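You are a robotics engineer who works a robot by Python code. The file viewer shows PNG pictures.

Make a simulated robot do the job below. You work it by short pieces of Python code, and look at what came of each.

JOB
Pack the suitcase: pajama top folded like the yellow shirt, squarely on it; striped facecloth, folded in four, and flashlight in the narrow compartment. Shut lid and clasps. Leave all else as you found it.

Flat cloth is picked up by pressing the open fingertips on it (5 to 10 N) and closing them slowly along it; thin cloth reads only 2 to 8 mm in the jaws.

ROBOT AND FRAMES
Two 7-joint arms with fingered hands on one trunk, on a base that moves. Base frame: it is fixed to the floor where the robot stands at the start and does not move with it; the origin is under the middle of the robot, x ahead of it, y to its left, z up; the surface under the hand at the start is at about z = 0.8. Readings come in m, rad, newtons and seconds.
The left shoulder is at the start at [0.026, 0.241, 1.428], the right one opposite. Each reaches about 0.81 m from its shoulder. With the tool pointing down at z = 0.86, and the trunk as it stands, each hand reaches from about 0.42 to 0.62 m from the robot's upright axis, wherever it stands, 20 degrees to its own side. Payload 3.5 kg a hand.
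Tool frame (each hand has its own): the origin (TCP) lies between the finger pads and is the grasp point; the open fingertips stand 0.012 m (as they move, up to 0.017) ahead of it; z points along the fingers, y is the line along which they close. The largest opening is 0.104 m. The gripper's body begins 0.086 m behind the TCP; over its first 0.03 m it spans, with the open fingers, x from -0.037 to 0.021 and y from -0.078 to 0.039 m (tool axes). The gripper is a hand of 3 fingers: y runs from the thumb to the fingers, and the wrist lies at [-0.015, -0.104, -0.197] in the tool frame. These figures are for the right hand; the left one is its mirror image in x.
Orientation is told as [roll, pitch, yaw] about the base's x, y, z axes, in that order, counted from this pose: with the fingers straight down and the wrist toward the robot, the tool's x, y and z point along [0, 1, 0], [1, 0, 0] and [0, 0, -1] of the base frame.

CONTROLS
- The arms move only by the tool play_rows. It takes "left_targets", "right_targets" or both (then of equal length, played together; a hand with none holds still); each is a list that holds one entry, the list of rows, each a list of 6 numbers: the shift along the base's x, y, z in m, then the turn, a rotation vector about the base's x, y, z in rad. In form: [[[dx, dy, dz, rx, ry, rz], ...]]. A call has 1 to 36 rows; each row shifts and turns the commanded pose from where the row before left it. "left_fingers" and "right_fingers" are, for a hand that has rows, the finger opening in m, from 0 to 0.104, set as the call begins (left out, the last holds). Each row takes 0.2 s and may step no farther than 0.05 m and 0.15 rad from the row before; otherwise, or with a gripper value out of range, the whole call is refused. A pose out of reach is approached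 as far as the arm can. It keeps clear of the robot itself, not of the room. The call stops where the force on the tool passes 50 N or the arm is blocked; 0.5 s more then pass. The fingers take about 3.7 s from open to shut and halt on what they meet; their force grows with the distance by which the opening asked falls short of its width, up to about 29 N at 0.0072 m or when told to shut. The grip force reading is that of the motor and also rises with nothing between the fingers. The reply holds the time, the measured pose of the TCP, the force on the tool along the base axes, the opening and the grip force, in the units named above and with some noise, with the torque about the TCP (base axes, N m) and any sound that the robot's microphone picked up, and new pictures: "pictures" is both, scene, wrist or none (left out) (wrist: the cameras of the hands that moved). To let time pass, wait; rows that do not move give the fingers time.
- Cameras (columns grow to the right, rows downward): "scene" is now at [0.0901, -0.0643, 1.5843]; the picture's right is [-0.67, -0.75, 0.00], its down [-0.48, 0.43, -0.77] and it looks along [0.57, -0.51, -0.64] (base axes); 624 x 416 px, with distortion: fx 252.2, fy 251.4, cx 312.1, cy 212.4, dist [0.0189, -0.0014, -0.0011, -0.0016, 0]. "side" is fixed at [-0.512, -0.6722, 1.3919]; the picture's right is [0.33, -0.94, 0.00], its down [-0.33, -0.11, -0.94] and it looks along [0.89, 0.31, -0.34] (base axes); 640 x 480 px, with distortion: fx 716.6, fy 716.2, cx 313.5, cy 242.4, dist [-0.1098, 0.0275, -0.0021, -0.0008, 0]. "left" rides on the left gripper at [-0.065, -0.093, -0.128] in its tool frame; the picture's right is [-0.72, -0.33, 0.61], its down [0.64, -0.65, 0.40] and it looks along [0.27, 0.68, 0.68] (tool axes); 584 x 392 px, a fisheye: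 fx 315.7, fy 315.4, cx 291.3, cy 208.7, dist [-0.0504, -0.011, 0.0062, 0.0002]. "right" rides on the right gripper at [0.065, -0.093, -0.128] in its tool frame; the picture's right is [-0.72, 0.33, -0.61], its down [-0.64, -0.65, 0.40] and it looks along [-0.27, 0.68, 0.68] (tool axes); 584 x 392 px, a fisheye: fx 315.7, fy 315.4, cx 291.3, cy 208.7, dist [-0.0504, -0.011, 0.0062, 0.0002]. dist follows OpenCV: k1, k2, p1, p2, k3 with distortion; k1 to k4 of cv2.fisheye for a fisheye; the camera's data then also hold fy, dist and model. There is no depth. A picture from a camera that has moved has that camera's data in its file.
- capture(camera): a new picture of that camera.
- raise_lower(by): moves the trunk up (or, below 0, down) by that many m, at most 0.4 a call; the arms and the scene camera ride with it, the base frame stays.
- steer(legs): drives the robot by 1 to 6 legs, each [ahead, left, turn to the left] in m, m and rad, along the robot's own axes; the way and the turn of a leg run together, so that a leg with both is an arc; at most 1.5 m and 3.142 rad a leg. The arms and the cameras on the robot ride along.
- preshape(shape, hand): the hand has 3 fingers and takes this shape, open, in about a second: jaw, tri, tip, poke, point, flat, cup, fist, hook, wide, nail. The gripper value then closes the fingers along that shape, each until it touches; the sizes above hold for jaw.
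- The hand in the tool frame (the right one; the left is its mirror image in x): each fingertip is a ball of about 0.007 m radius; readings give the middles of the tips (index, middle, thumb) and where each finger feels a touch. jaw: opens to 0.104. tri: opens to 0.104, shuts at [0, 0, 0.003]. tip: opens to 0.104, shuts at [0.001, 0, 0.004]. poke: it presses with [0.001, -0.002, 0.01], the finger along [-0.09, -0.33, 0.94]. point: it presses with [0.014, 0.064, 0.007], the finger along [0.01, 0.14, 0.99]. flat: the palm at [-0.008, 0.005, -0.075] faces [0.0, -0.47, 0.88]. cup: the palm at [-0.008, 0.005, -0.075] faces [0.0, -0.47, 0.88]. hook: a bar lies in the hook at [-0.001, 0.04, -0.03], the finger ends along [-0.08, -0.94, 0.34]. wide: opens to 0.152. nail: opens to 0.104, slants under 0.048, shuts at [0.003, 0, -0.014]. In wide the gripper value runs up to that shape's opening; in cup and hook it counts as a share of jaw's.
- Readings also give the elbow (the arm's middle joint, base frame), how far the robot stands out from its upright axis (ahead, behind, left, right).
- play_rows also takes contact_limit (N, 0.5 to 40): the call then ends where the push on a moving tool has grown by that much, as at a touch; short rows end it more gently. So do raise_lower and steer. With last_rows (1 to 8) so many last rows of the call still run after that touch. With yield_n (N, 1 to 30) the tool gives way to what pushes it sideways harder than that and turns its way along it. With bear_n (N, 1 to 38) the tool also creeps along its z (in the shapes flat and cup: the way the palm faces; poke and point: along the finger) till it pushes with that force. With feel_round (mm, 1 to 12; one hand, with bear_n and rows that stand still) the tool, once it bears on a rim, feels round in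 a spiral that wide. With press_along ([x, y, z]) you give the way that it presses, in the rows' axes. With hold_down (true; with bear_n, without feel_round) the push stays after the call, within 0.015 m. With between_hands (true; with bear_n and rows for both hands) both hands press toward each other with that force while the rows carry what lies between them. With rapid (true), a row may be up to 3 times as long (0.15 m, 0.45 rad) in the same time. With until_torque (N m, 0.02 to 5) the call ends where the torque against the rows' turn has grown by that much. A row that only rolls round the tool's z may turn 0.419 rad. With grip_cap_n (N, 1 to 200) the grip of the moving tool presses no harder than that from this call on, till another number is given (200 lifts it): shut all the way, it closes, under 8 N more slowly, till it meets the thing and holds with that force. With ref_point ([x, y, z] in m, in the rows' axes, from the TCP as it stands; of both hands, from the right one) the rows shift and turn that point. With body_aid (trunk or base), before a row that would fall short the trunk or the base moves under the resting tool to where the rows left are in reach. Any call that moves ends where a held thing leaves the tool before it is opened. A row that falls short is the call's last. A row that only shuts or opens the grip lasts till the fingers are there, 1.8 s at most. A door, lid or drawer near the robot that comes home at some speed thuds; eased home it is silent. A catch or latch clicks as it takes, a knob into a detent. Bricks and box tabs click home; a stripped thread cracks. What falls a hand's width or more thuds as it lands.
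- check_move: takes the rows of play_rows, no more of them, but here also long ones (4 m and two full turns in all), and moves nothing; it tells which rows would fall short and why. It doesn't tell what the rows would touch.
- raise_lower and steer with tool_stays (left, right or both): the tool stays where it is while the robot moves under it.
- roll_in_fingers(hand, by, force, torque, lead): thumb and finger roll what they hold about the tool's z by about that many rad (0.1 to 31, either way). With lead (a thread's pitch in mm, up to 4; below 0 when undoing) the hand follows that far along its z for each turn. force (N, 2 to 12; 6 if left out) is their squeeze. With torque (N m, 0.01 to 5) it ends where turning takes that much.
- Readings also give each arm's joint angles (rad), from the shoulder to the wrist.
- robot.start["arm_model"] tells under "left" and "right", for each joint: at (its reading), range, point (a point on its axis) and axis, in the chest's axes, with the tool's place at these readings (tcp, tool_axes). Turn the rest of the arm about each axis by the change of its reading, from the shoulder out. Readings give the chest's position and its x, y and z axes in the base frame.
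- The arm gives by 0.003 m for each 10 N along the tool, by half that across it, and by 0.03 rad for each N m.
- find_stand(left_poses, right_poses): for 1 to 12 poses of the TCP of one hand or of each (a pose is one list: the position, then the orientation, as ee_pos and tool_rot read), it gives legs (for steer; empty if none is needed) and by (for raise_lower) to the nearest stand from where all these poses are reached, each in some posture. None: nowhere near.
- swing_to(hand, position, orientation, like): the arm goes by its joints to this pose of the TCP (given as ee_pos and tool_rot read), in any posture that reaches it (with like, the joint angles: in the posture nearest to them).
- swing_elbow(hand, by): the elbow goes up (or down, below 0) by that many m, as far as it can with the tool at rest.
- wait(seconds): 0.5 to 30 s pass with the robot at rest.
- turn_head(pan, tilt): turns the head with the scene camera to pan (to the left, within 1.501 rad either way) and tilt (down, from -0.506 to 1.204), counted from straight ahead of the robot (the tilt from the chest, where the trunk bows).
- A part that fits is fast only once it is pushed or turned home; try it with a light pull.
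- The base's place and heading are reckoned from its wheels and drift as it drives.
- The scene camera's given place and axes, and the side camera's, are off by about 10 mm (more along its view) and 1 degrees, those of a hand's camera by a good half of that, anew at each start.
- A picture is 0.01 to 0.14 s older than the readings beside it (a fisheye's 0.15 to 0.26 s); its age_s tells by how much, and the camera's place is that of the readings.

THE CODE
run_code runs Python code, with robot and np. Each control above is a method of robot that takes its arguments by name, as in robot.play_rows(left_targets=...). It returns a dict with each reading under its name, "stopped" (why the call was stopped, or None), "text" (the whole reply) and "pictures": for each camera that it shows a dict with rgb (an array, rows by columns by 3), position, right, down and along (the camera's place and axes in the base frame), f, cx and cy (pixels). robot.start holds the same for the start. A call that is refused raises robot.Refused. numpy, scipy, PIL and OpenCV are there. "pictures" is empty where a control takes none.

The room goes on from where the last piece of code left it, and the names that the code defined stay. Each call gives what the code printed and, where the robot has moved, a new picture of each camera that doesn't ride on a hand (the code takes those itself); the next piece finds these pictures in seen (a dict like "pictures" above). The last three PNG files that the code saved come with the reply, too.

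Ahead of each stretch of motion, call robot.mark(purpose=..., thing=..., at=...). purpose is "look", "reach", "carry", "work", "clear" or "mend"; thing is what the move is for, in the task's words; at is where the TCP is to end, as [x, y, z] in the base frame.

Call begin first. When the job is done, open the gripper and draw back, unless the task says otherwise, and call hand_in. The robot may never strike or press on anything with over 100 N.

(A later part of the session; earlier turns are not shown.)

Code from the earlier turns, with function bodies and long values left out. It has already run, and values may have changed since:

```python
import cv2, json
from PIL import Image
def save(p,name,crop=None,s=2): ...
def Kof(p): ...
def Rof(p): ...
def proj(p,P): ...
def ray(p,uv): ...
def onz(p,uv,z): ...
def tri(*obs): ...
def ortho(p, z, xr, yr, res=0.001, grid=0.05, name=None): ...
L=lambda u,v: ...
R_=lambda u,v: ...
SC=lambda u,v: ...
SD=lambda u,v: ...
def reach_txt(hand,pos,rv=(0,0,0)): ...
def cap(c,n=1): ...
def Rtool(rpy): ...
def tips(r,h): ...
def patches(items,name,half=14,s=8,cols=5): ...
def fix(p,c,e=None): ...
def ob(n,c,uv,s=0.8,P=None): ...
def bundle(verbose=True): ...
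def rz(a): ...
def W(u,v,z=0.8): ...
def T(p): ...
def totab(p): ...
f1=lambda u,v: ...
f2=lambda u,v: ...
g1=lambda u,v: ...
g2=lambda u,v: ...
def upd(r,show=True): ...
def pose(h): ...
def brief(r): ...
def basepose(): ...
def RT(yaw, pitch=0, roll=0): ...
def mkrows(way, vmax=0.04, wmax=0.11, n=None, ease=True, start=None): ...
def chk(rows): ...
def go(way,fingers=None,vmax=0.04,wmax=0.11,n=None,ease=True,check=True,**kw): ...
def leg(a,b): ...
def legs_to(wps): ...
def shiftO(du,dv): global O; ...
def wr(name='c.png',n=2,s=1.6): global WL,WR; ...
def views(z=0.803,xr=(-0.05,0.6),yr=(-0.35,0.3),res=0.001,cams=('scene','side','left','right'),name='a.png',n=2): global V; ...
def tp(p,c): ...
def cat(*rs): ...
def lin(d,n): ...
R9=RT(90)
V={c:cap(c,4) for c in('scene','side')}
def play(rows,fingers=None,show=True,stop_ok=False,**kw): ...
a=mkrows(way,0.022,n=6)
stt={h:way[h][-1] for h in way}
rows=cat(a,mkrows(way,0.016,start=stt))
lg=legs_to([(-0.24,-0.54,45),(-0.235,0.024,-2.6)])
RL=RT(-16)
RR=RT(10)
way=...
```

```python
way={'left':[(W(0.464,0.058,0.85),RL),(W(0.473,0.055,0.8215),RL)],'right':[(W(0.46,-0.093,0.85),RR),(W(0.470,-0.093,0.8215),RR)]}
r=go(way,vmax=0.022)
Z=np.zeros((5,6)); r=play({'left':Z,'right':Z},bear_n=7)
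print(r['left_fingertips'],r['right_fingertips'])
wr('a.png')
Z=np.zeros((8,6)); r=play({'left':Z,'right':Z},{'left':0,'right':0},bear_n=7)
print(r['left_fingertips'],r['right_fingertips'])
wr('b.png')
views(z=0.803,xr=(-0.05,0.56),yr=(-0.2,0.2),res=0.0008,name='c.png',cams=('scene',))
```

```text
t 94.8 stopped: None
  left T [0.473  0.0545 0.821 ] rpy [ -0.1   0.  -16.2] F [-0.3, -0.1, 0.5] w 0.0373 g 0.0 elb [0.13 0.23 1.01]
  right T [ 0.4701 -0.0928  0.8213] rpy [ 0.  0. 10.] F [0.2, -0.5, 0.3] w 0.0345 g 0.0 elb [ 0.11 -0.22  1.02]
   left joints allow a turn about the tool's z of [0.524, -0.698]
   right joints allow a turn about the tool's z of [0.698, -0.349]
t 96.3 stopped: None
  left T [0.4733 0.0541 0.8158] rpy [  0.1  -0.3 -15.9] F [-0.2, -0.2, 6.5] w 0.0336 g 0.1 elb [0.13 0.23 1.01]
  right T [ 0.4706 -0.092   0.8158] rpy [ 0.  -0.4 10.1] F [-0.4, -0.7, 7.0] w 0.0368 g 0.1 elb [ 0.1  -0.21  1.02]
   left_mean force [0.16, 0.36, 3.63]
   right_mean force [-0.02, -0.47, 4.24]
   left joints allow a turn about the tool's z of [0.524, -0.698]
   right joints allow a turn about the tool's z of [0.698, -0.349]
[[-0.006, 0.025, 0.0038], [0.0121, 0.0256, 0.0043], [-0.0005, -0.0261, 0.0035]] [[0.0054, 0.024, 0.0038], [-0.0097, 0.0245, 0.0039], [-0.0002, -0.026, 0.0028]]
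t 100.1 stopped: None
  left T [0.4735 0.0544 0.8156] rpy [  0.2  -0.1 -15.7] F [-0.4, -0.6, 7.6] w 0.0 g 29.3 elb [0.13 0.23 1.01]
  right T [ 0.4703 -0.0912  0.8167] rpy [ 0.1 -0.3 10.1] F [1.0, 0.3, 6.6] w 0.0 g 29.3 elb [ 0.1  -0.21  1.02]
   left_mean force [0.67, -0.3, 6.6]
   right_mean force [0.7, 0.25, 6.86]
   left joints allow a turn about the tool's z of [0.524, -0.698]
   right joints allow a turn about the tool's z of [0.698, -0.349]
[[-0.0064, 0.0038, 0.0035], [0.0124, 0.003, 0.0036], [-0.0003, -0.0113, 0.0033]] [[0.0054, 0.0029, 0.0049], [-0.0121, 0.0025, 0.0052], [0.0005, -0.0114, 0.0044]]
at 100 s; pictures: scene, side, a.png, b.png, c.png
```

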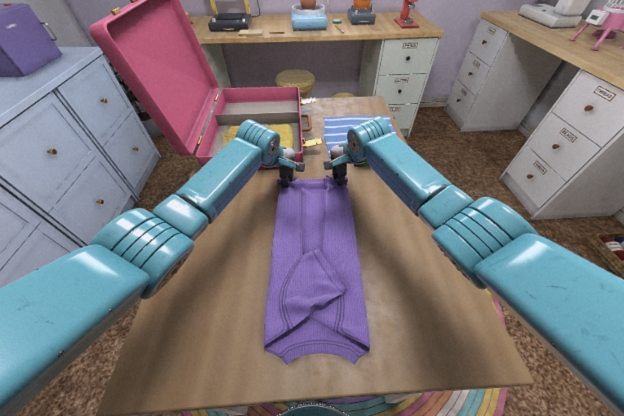

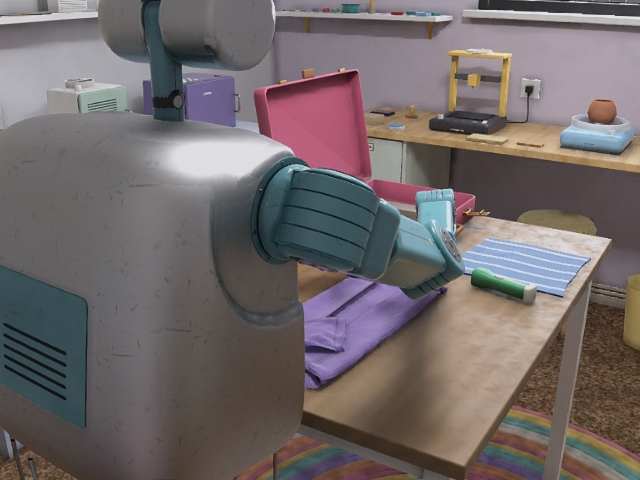

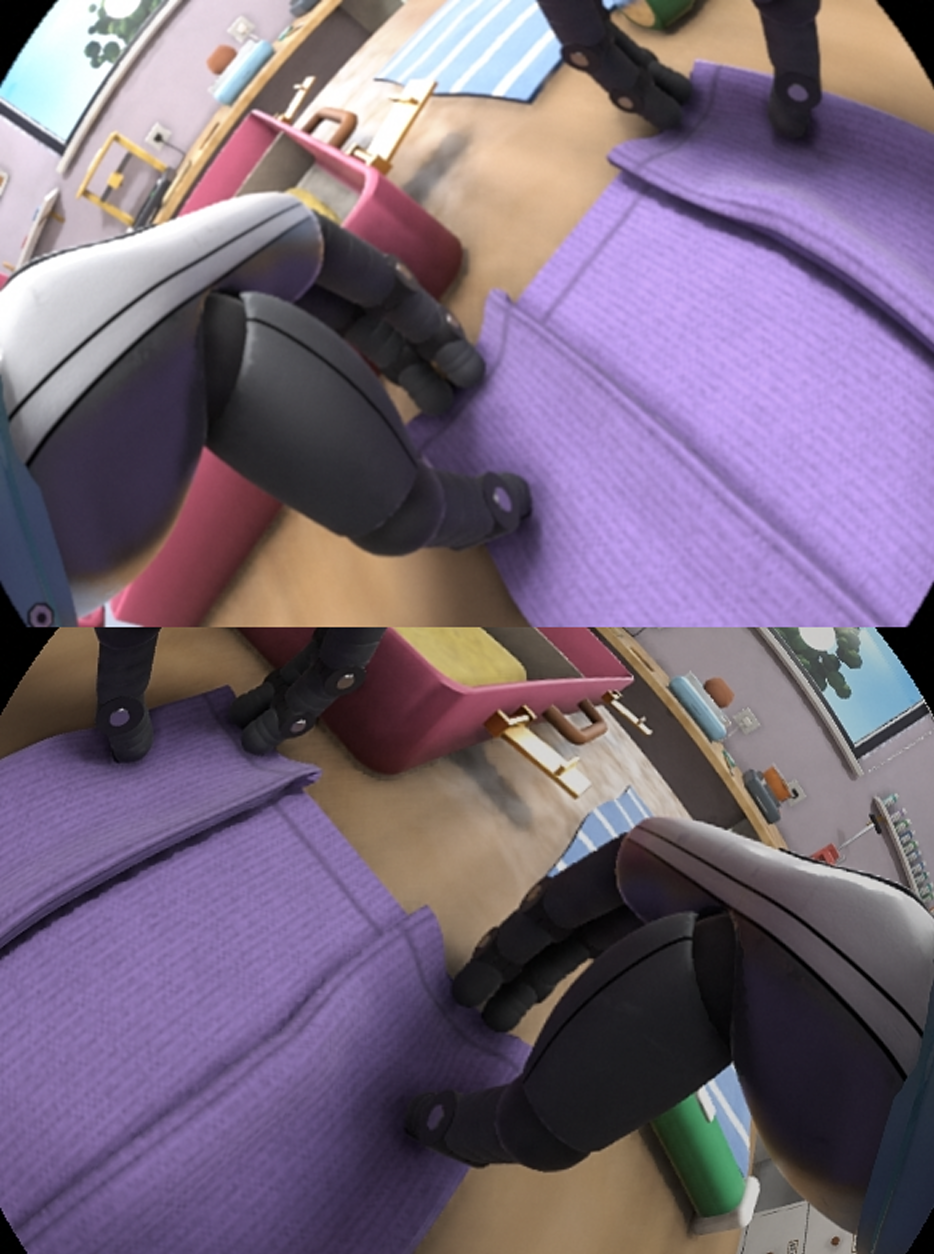

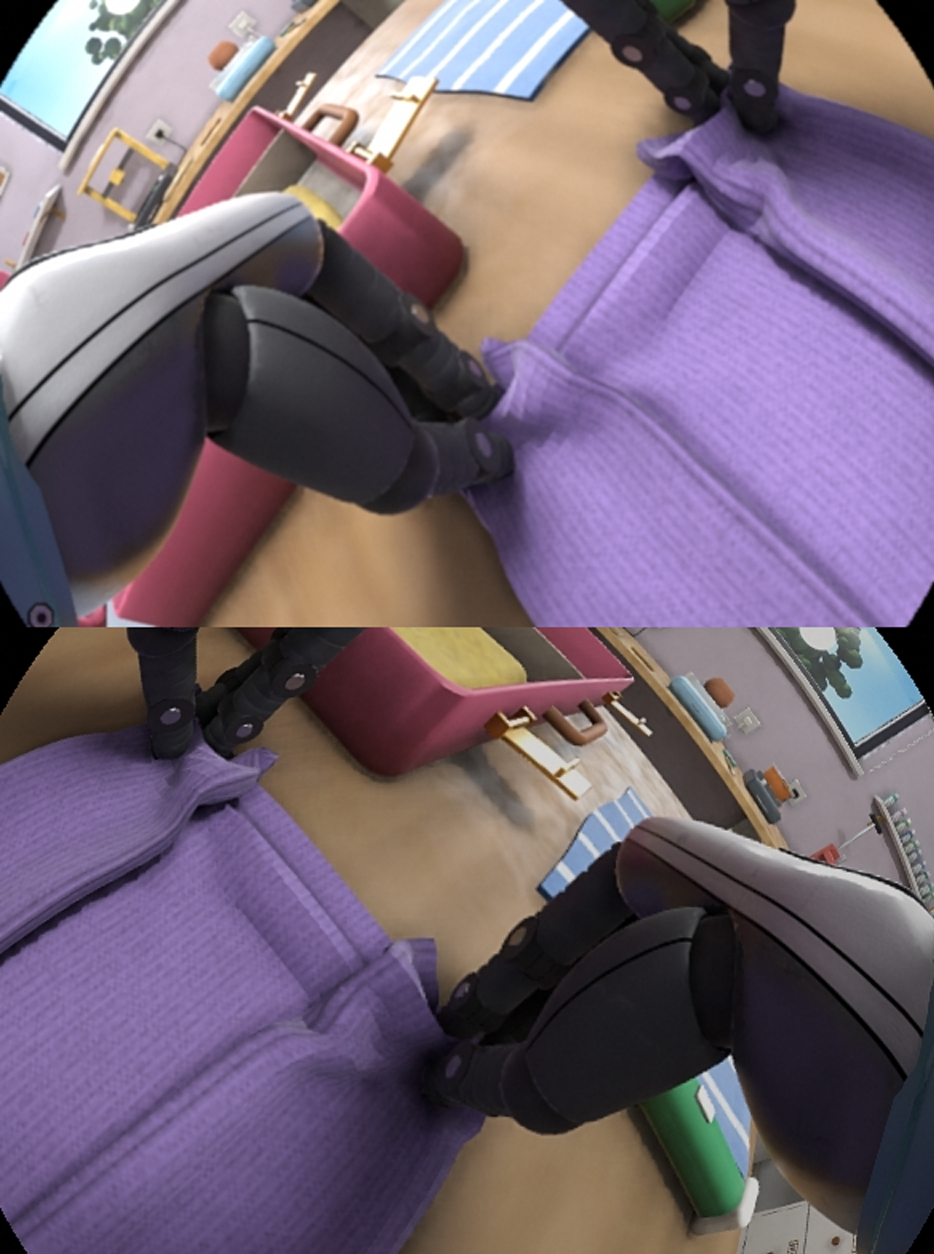

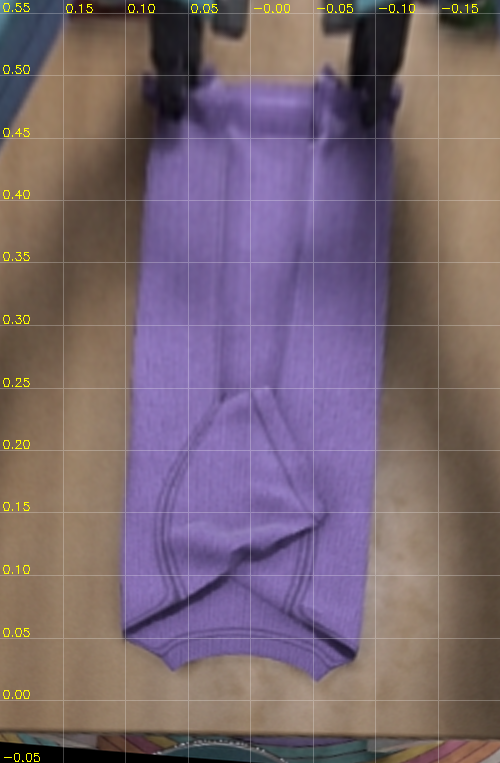

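```python
robot.mark(purpose='work',thing='pajama top',at=W(0.077,0.081,0.836).tolist())
way={'left':[(W(0.462,0.055,0.86),RT(-16,1)),(W(0.425,0.057,0.925),RT(-16,5)),(W(0.375,0.060,0.96),RT(-16,10))],
     'right':[(W(0.459,-0.091,0.86),RT(10,1)),(W(0.421,-0.089,0.925),RT(10,5)),(W(0.370,-0.086,0.96),RT(10,10))]}
r=go(way,vmax=0.025)
r=upd(robot.steer(legs=[[-0.2,0,0]])); print(basepose())
if r['stopped']: raise Exception(r['stopped'])
save(cap('side'),'a.png',(200,180,520,440),3)
way={'left':[(W(0.125,0.078,0.93),RT(-16,20)),(W(0.088,0.081,0.878),RT(-16,30)),(W(0.078,0.081,0.838),RT(-16,35))],
     'right':[(W(0.119,-0.068,0.93),RT(10,20)),(W(0.081,-0.065,0.878),RT(10,30)),(W(0.070,-0.065,0.838),RT(10,35))]}
r=go(way,vmax=0.022)
wr('b.png')
views(z=0.81,xr=(-0.05,0.4),yr=(-0.2,0.2),res=0.0007,name='c.png',cams=('scene','side'))
```

```text
t 102.6 stopped: None
  left T [0.3744 0.0604 0.9547] rpy [ -0.2 -10.  -15.9] F [-0.2, -0.9, -0.2] w 0.0 g 29.5 elb [0.11 0.31 0.98]
  right T [ 0.3696 -0.0881  0.9542] rpy [-0.3 -9.8 10. ] F [-0.1, 0.6, -0.7] w 0.0 g 28.7 elb [ 0.07 -0.29  0.98]
   left joints allow a turn about the tool's z of [2.094, -1.222]
   right joints allow a turn about the tool's z of [1.396, -2.094]
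t 104.5 stopped: None
  left T [0.1724 0.0769 0.9553] rpy [ -0.2 -10.  -16. ] F [0.2, -0.4, 0.2] w 0.0 g 28.8 elb [-0.09  0.33  0.98]
  right T [ 0.167  -0.0718  0.9548] rpy [-0.3 -9.8  9.9] F [-0.3, 0.5, -0.1] w 0.0 g 28.8 elb [-0.14 -0.27  0.98]
[-0.42461573  0.06132418 -0.07583384]
t 107.8 stopped: None
  left T [0.0784 0.0808 0.838 ] rpy [  0.1 -35.1 -15.9] F [-0.2, -1.5, 0.6] w 0.0 g 29.1 elb [-0.23  0.4   0.89]
  right T [ 0.0708 -0.065   0.8377] rpy [ -0.2 -34.8  10.1] F [-1.3, 0.7, -0.5] w 0.0 g 29.4 elb [-0.31 -0.32  0.89]
   left joints allow a turn about the tool's z of [1.745, -1.047]
   right joints allow a turn about the tool's z of [0.873, -1.745]
at 108 s; pictures: scene, side, a.png, b.png, c.png
```

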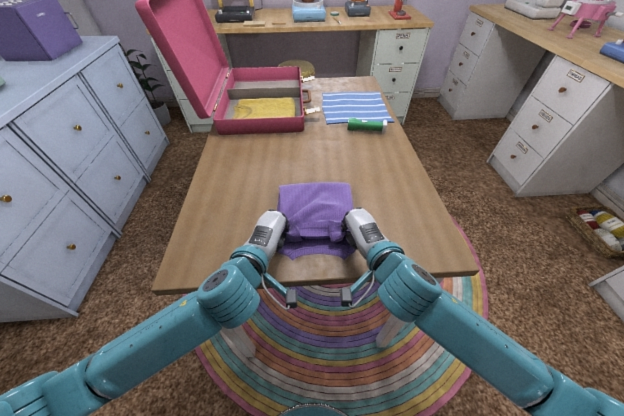

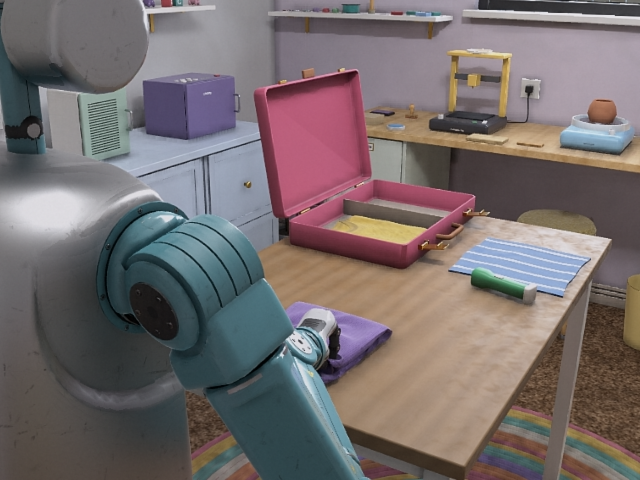

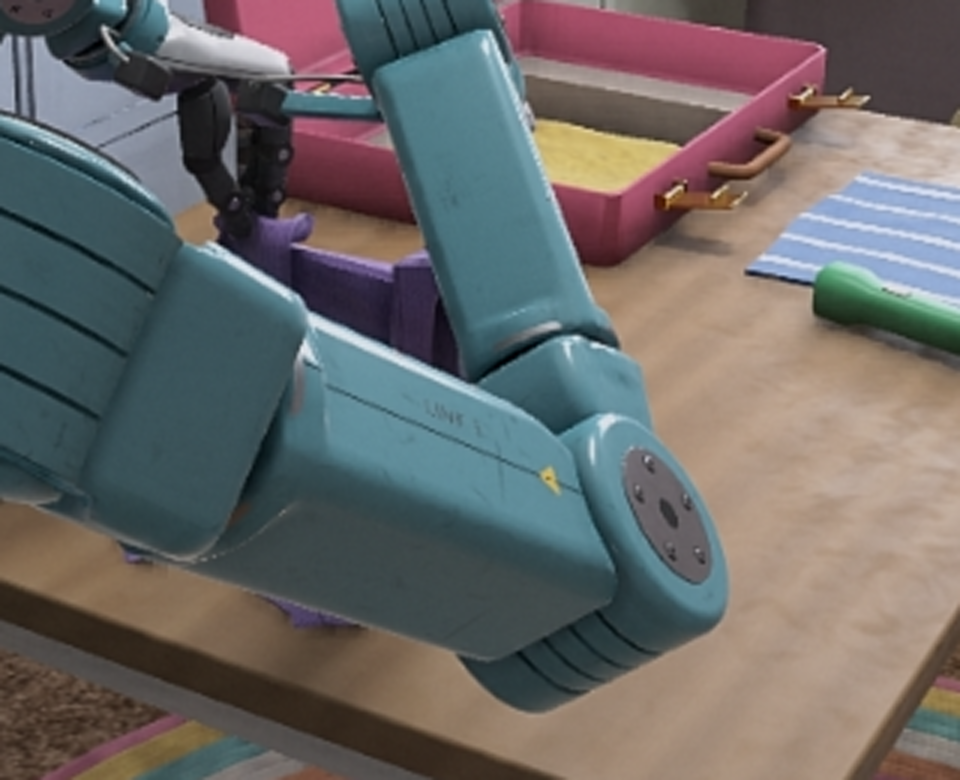

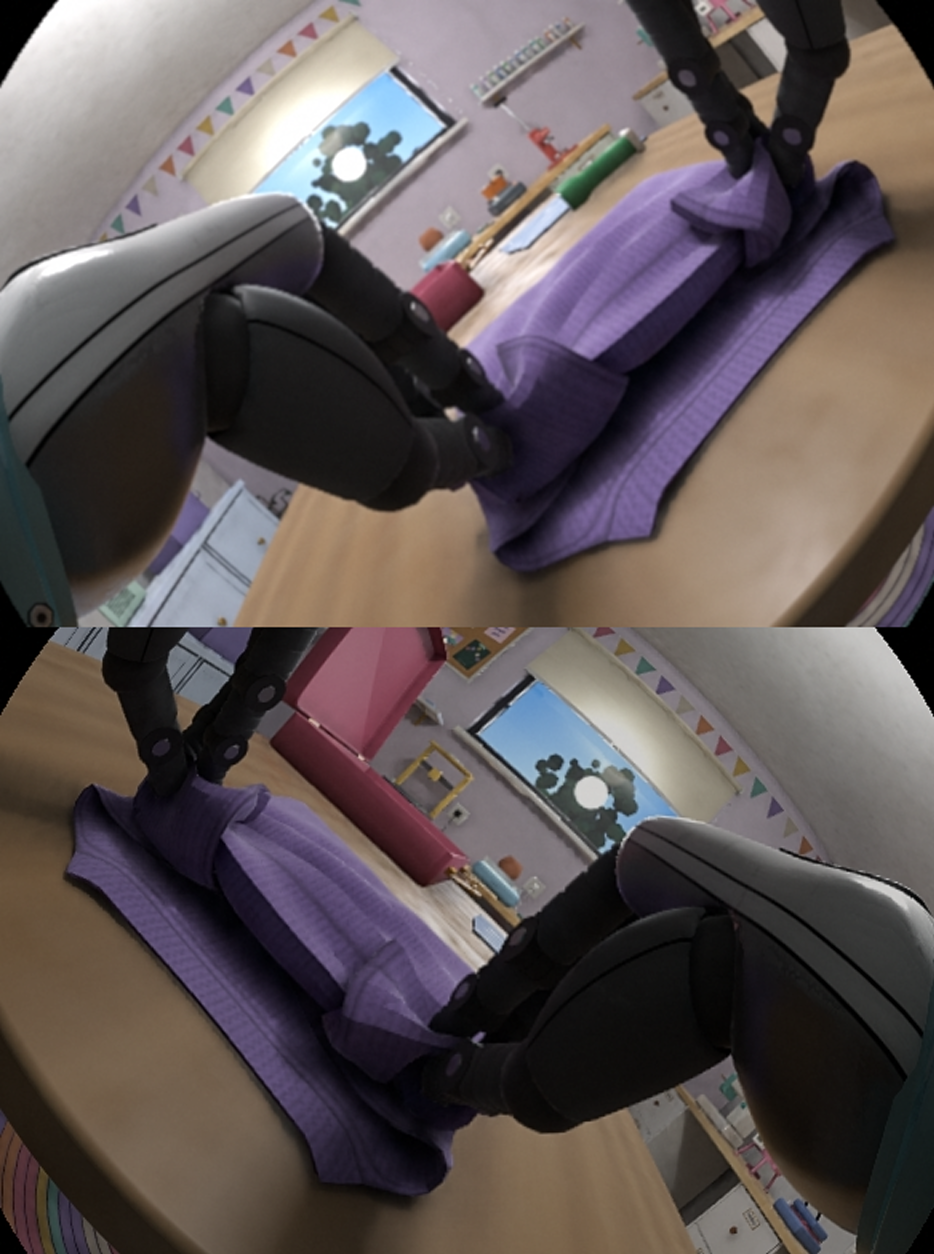

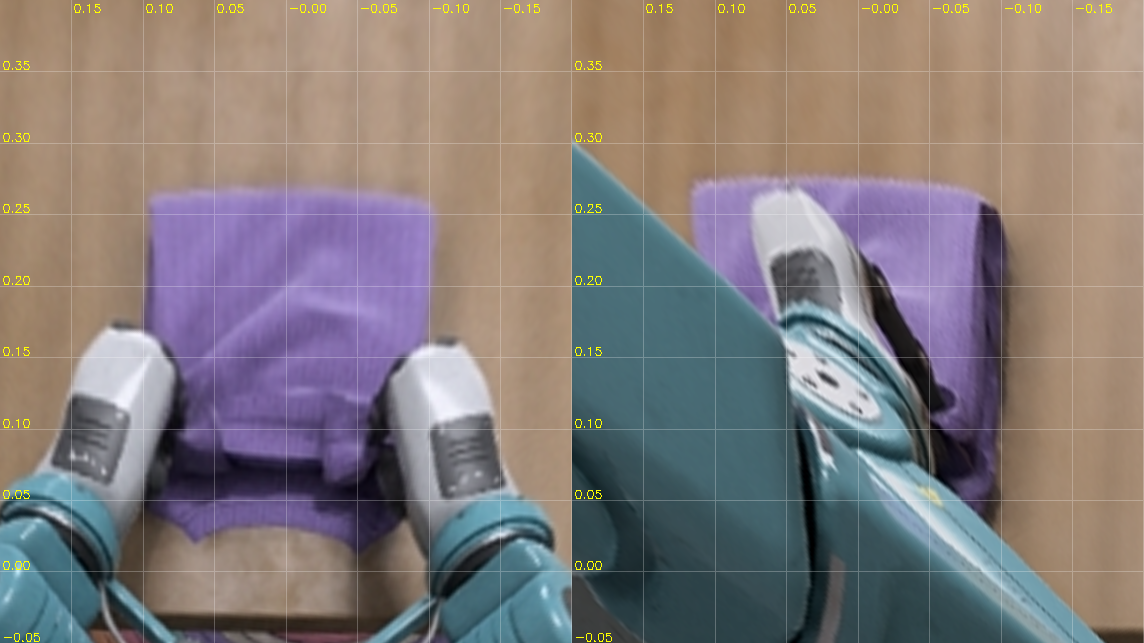

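```python
robot.mark(purpose='work',thing='pajama top',at=W(0.03,0.07,0.83).tolist())
a={h:lin([0,0,0.004],3) for h in('left','right')}
stt={h:(pose(h)[0]+[0,0,0.004],pose(h)[1]) for h in a}
way={'left':[(W(0.070,0.081,0.866),RT(-16,18)),(W(0.11,0.074,0.885),RT(-16,0))],
     'right':[(W(0.062,-0.065,0.866),RT(10,18)),(W(0.105,-0.062,0.885),RT(10,0))]}
r=play(cat(a,mkrows(way,0.025,0.11,start=stt)),{'left':0.026,'right':0.026})
wr('a.png')
views(z=0.818,xr=(-0.05,0.33),yr=(-0.17,0.17),res=0.0006,name='c.png')
save(V['side'],'b.png',(230,270,420,410),6)
```

```text
t 110.4 stopped: None
  left T [0.1103 0.0741 0.8849] rpy [ -0.2   0.4 -16. ] F [0.0, 0.7, -0.4] w 0.0267 g 0.1 elb [-0.12  0.32  0.95]
  right T [ 0.1047 -0.062   0.8849] rpy [ 0.2 -0.3 10. ] F [-0.3, 0.1, -0.2] w 0.0262 g 0.1 elb [-0.17 -0.27  0.95]
   left joints allow a turn about the tool's z of [2.443, -0.698]
   right joints allow a turn about the tool's z of [1.047, -2.443]
at 110 s; pictures: scene, side, a.png, c.png, b.png
```

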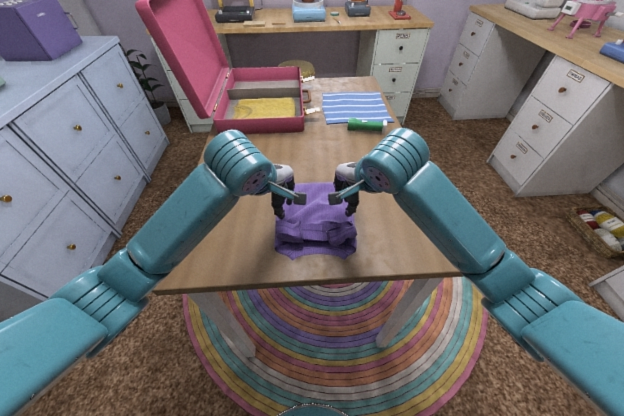

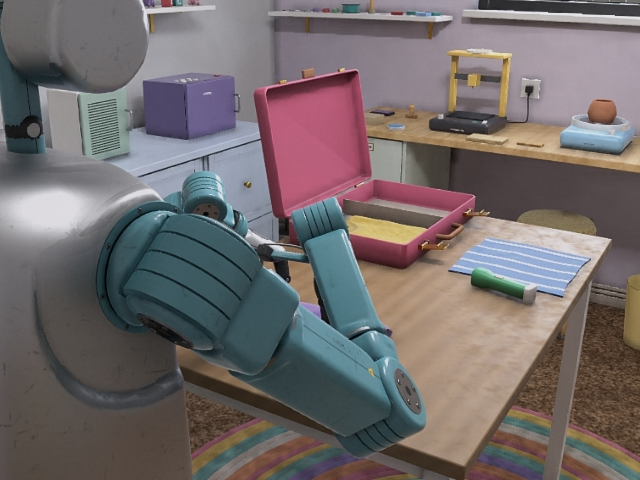

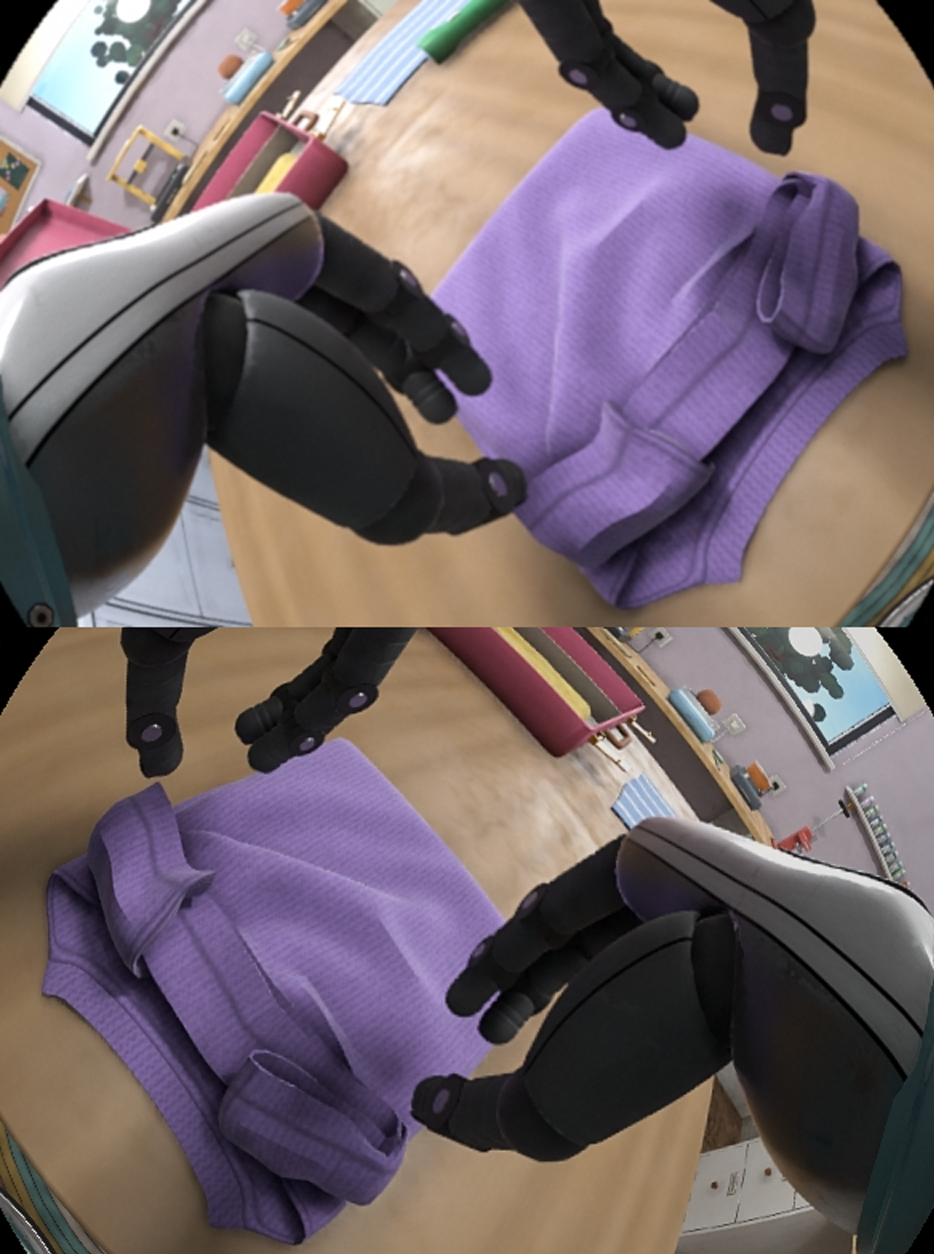

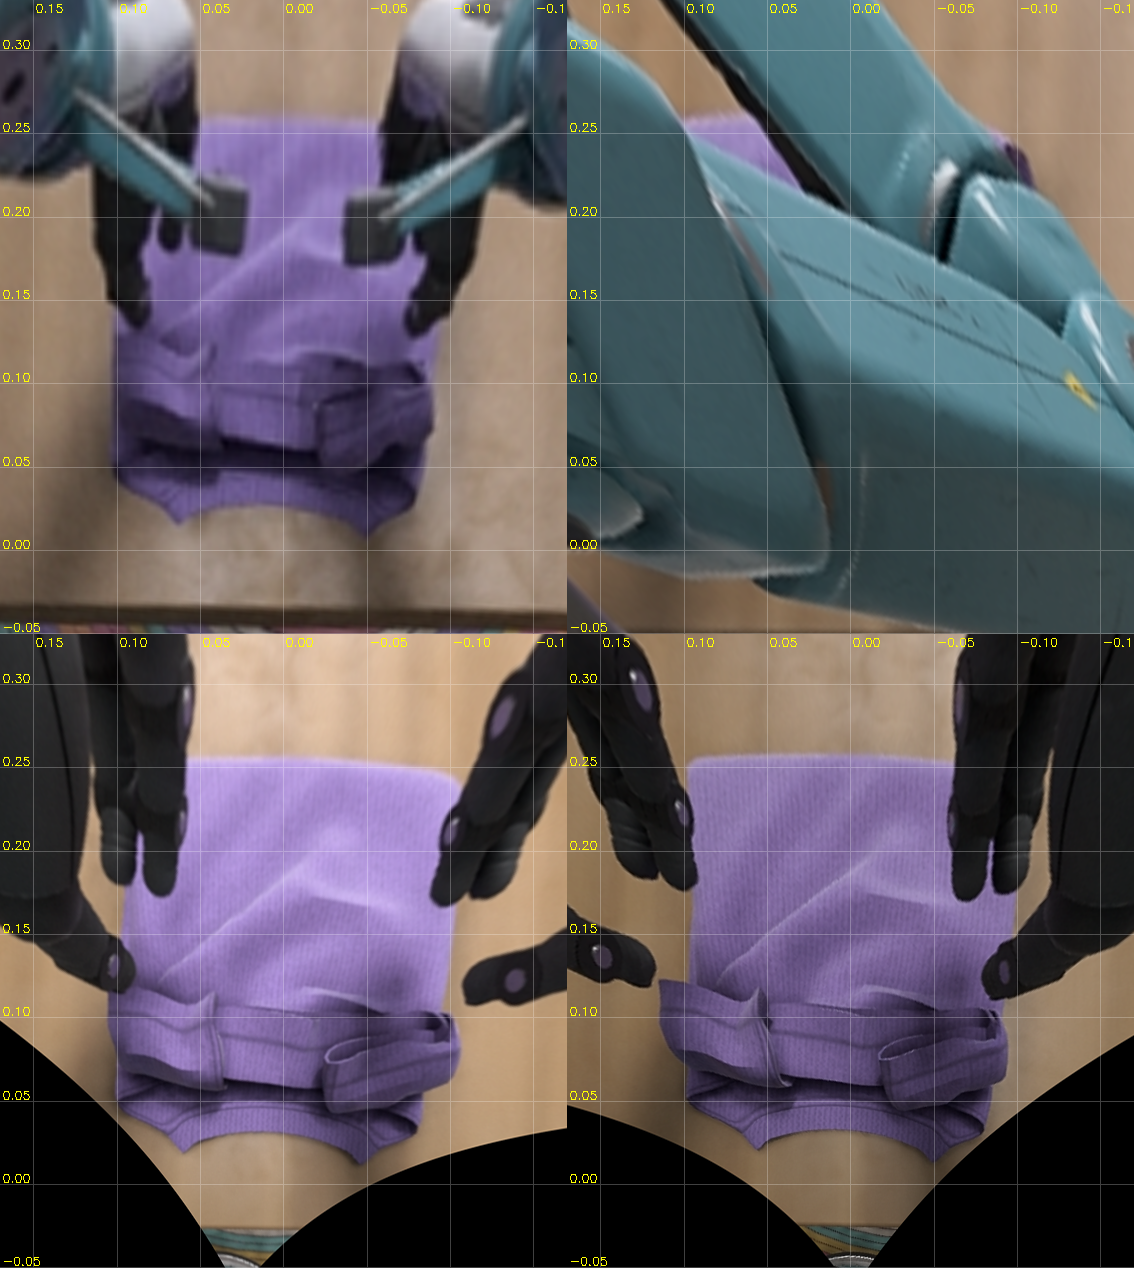

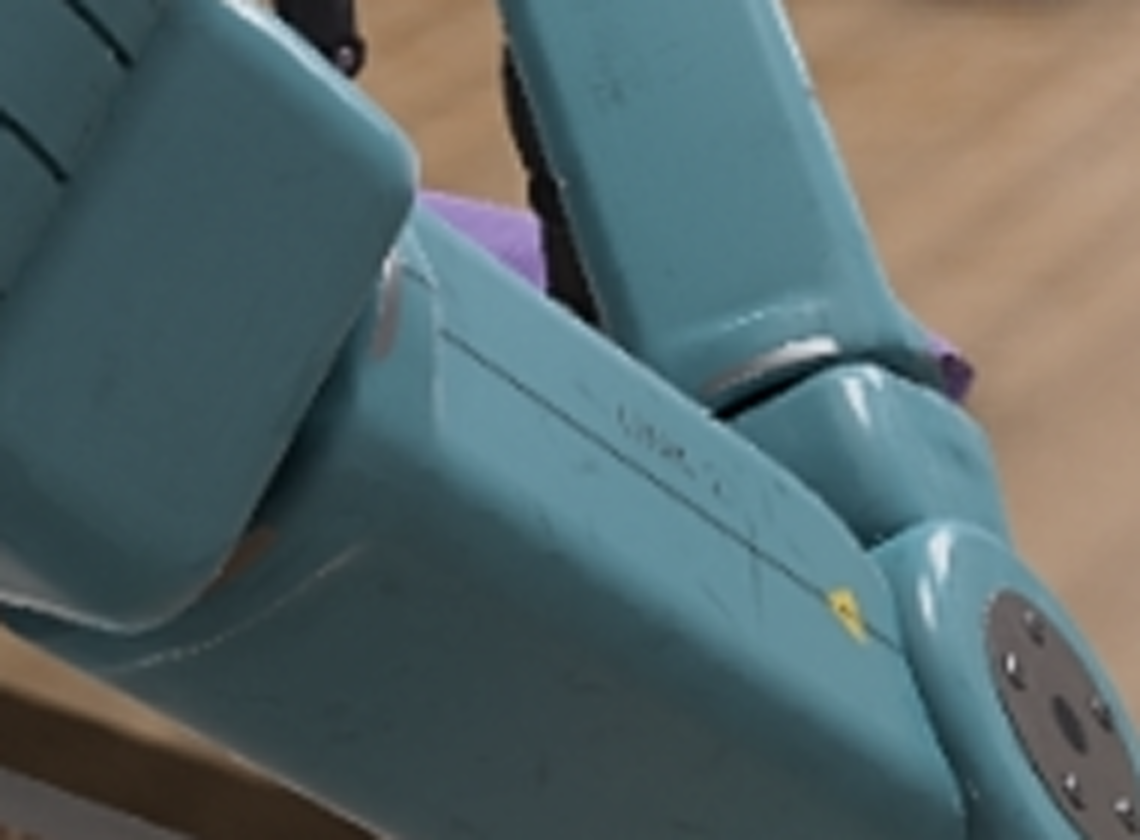

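```python
from scipy.ndimage import uniform_filter, gaussian_filter
def sweep(pa,pb,xr,yr,zs=np.arange(0.798,0.852,0.001),res=0.001,win=15):
    sc_=[]
    for z in zs:
        ims=[]
        for p in(pa,pb):
            g=ortho(p,z,xr,yr,res=res,grid=0).astype(float).mean(2); g=np.log(g+8)
            ims.append(gaussian_filter(g,0.8)-gaussian_filter(g,5))
        a,b=ims
        sc_.append(uniform_filter(a*b,win)/np.sqrt(uniform_filter(a*a,win)*uniform_filter(b*b,win)+1e-9))
    sc_=np.array(sc_); sc_=gaussian_filter(sc_,(0.7,2,2))
    return zs[sc_.argmax(0)],sc_.max(0)
def showH(H,C,xr,yr,res=0.001,step=0.015,name='a.png',base=None,s=3):
    im=cv2.applyColorMap(np.clip((H-0.798)/0.05*255,0,255).astype(np.uint8),cv2.COLORMAP_JET)[...,::-1].copy()
    im[C<0.45]=0
    if base is not None: im=(0.5*im+0.5*base).astype(np.uint8)
    im=cv2.resize(im,None,fx=s,fy=s,interpolation=cv2.INTER_NEAREST)
    for x in np.arange(xr[0]+step,xr[1],step):
        i=int((xr[1]-x)/res); cv2.putText(im,'%.3f'%x,(0,i*s),0,0.35,(255,255,0),1)
        for y in np.arange(yr[0]+step,yr[1]-step,step):
            j=int((yr[1]-y)/res)
            if C[i,j]>0.45: cv2.putText(im,'%d'%round((H[i,j]-0.8)*1000),(j*s-7,i*s+4),0,0.4,(255,255,255),1)
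    for y in np.arange(yr[0]+step,yr[1]-step,2*step): cv2.putText(im,'%.3f'%y,(int((yr[1]-y)/res)*s-18,10),0,0.35,(255,255,0),1)
    Image.fromarray(im).save(name)
pl=tp(cap('left',6),'left');pr=tp(cap('right',6),'right')
xr=(0.0,0.28);yr=(-0.135,0.135)
H,C=sweep(pl,pr,xr,yr); showH(H,C,xr,yr,base=ortho(pl,0.82,xr,yr,grid=0),s=4)
```

```text
at 110 s; pictures: a.png
```

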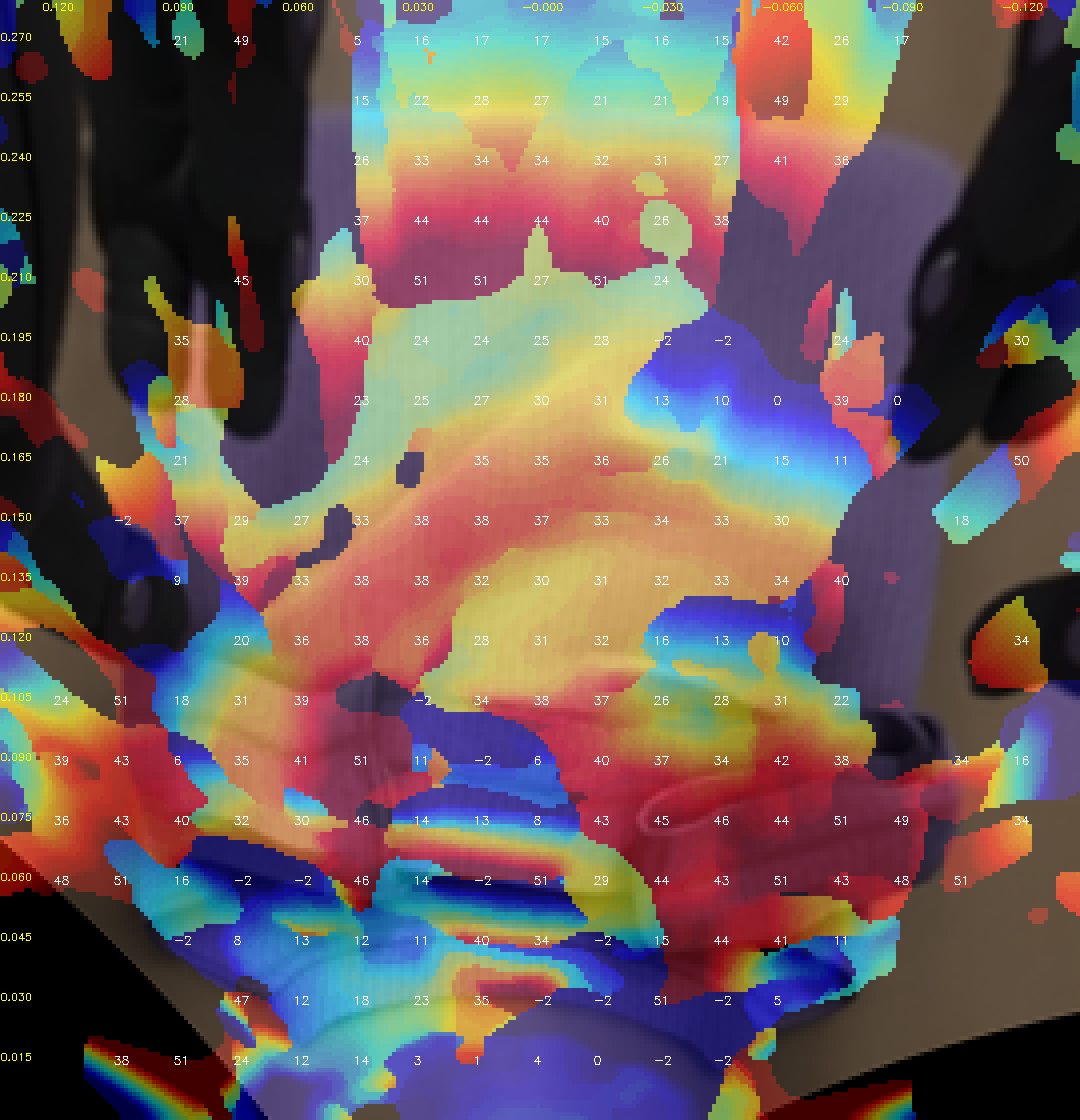

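```python
RL=RT(-18);RR=RT(12)
way={'left':[(W(0.138,0.062,0.865),RL),(W(0.141,0.060,0.8375),RL)],'right':[(W(0.130,-0.056,0.865),RR),(W(0.134,-0.055,0.8375),RR)]}
r=go(way,{'left':0.012,'right':0.012},vmax=0.02)
wr('a.png')
def along(yaw,d): return np.array([np.cos(np.radians(yaw)),np.sin(np.radians(yaw)),0])*d
rows={'left':lin(along(-18,-0.046)+[0,0,-0.002],16),'right':lin(along(12,-0.046)+[0,0,-0.002],16)}
print(chk(rows))
r=play(rows,{'left':0.104,'right':0.104})
wr('b.png')
views(z=0.82,xr=(-0.05,0.33),yr=(-0.17,0.17),res=0.0007,name='c.png',cams=('scene','left','right'))
```

```text
t 112.1 stopped: None
  left T [0.1406 0.0602 0.8378] rpy [ -0.   -0.3 -18.1] F [-0.1, 0.1, 0.2] w 0.0117 g 0.1 elb [-0.12  0.31  0.94]
  right T [ 0.1342 -0.0552  0.8373] rpy [ 0.1  0.  11.8] F [0.4, -0.3, 0.2] w 0.0106 g 0.0 elb [-0.17 -0.26  0.94]
   left joints allow a turn about the tool's z of [1.92, -1.222]
   right joints allow a turn about the tool's z of [1.047, -1.745]
every row is in reach
t 115.6 stopped: None
  left T [0.0969 0.0747 0.8355] rpy [ -0.   -0.3 -18.1] F [0.1, -0.1, 0.2] w 0.0955 g 0.0 elb [-0.14  0.34  0.93]
  right T [ 0.0888 -0.0654  0.8367] rpy [ 0.1 -0.1 11.8] F [0.6, -0.2, 0.2] w 0.103 g 0.1 elb [-0.2  -0.28  0.93]
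   left joints allow a turn about the tool's z of [2.443, -1.047]
   right joints allow a turn about the tool's z of [1.222, -2.443]
at 117 s; pictures: scene, side, a.png, b.png, c.png
```

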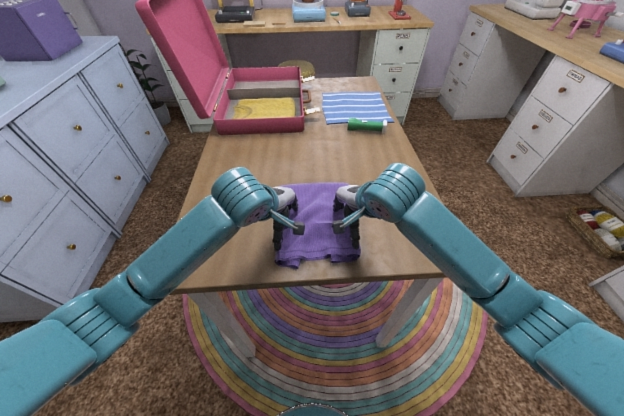

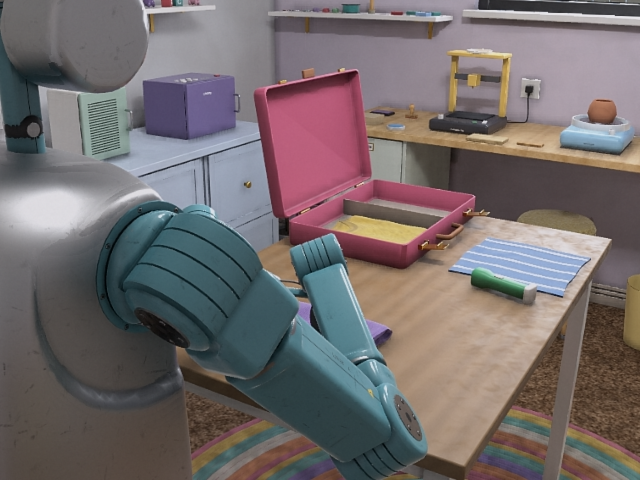

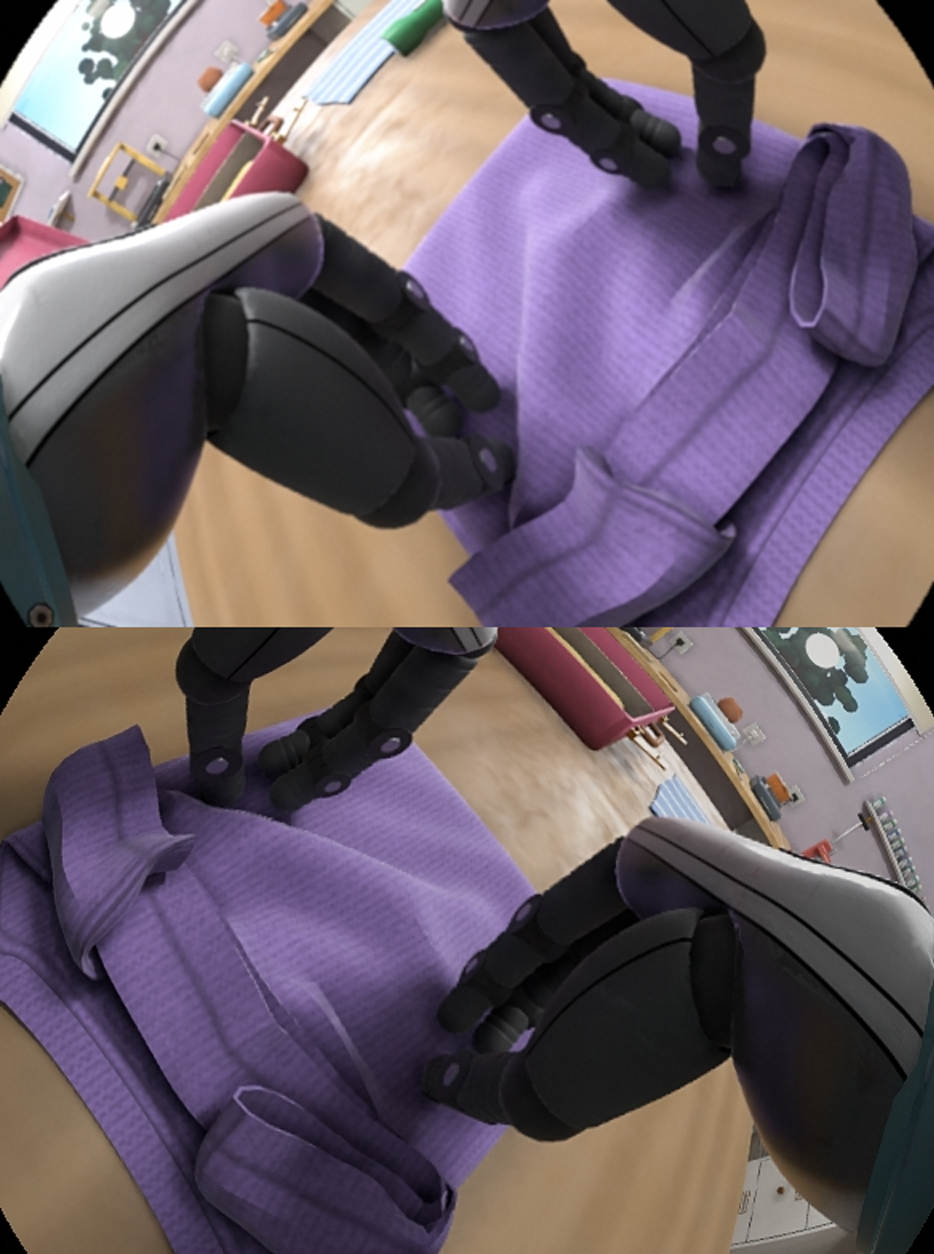

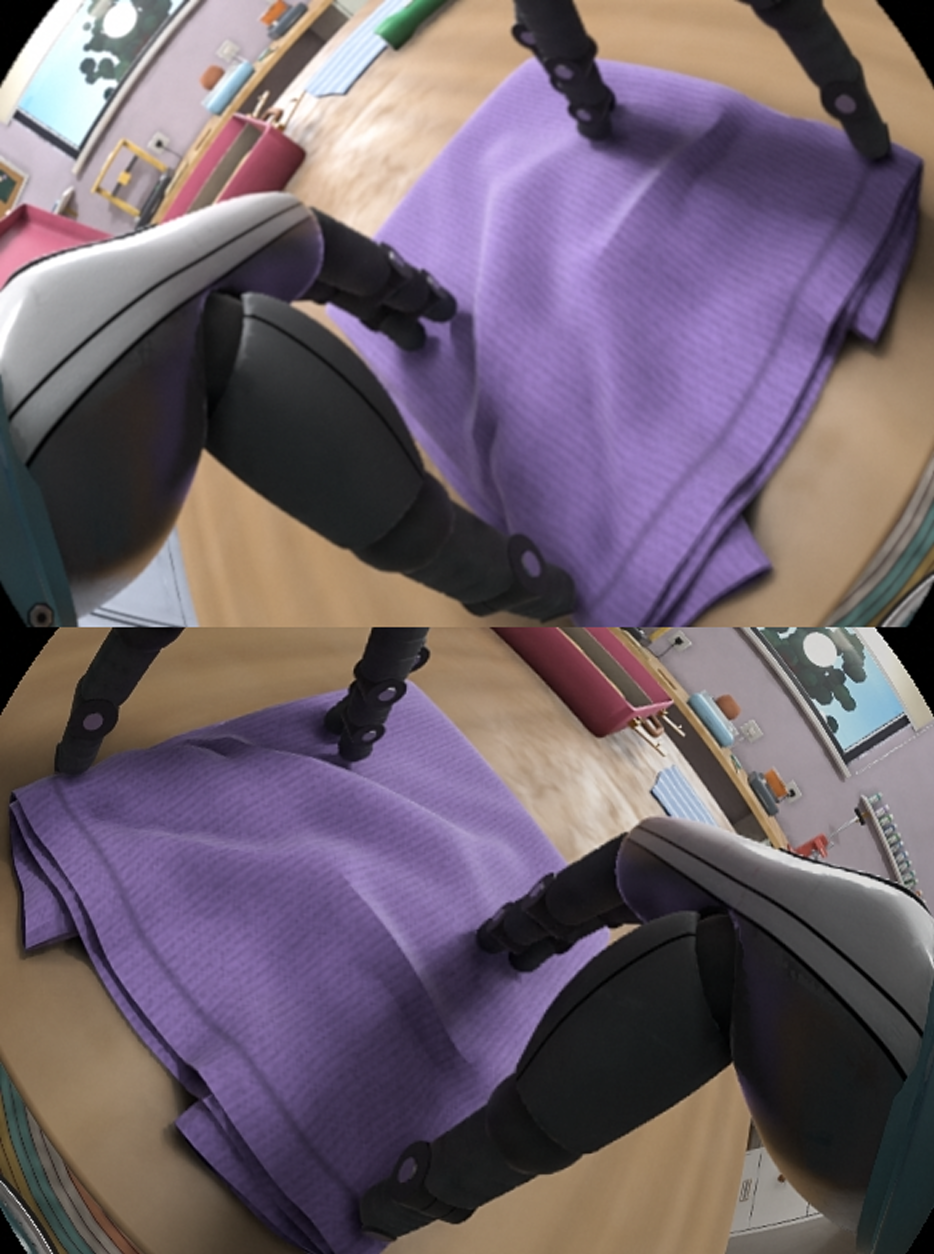

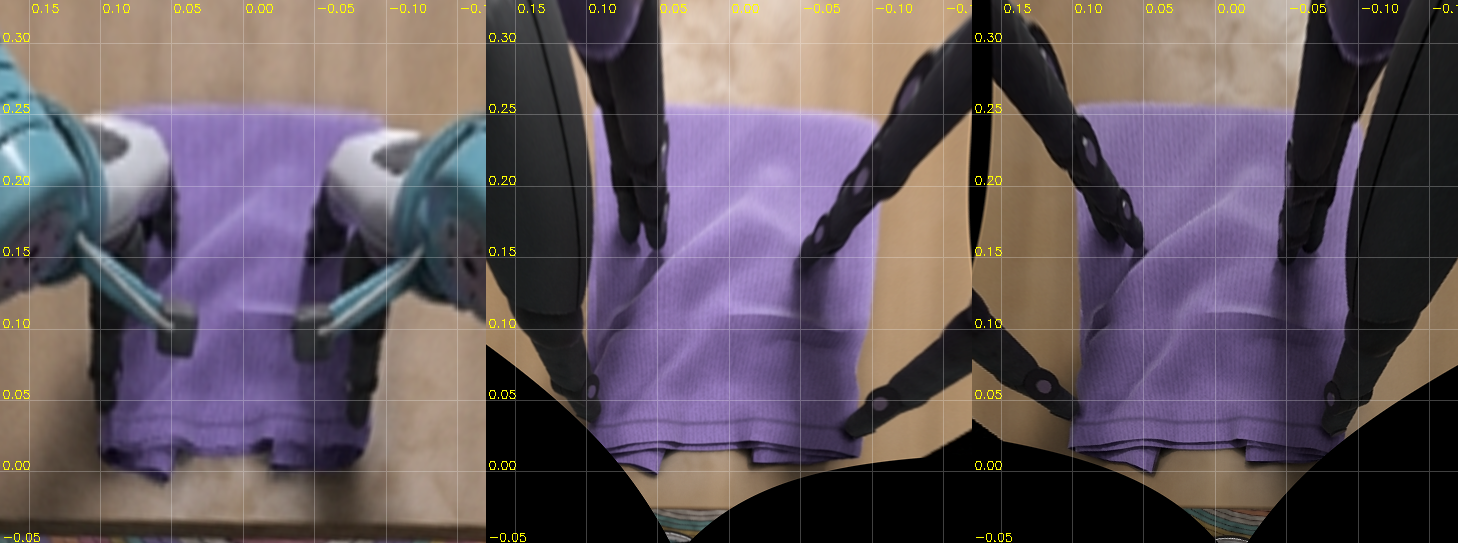

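```python
robot.mark(purpose='reach',thing='pajama top',at=W(0.25,0.062,0.818).tolist())
RL=RT(-17,-8);RR=RT(10,-8)
way={'left':[(W(0.10,0.074,0.87),RT(-18)),(W(0.19,0.068,0.88),RT(-17,-4)),(W(0.25,0.062,0.855),RL)],
     'right':[(W(0.093,-0.066,0.87),RT(12)),(W(0.185,-0.07,0.88),RT(11,-4)),(W(0.245,-0.072,0.855),RR)]}
r=go(way,{'left':0.032,'right':0.032},n=13)
wr('b.png',n=4)
views(z=0.815,xr=(0.12,0.33),yr=(-0.15,0.15),res=0.0005,name='c.png',cams=('left','right'))
```

```text
t 120.6 stopped: None
  left T [0.2494 0.0618 0.8553] rpy [ -0.2   8.2 -17.1] F [-0.3, -0.1, 0.0] w 0.0317 g 0.1 elb [-0.06  0.25  1.04]
  right T [ 0.2451 -0.0721  0.854 ] rpy [ 0.   8.1 10.3] F [0.5, -0.3, -0.1] w 0.034 g 0.1 elb [-0.09 -0.19  1.04]
   left joints allow a turn about the tool's z of [0.524, -0.698]
   right joints allow a turn about the tool's z of [0.698, -0.524]
at 121 s; pictures: scene, side, b.png, c.png
```

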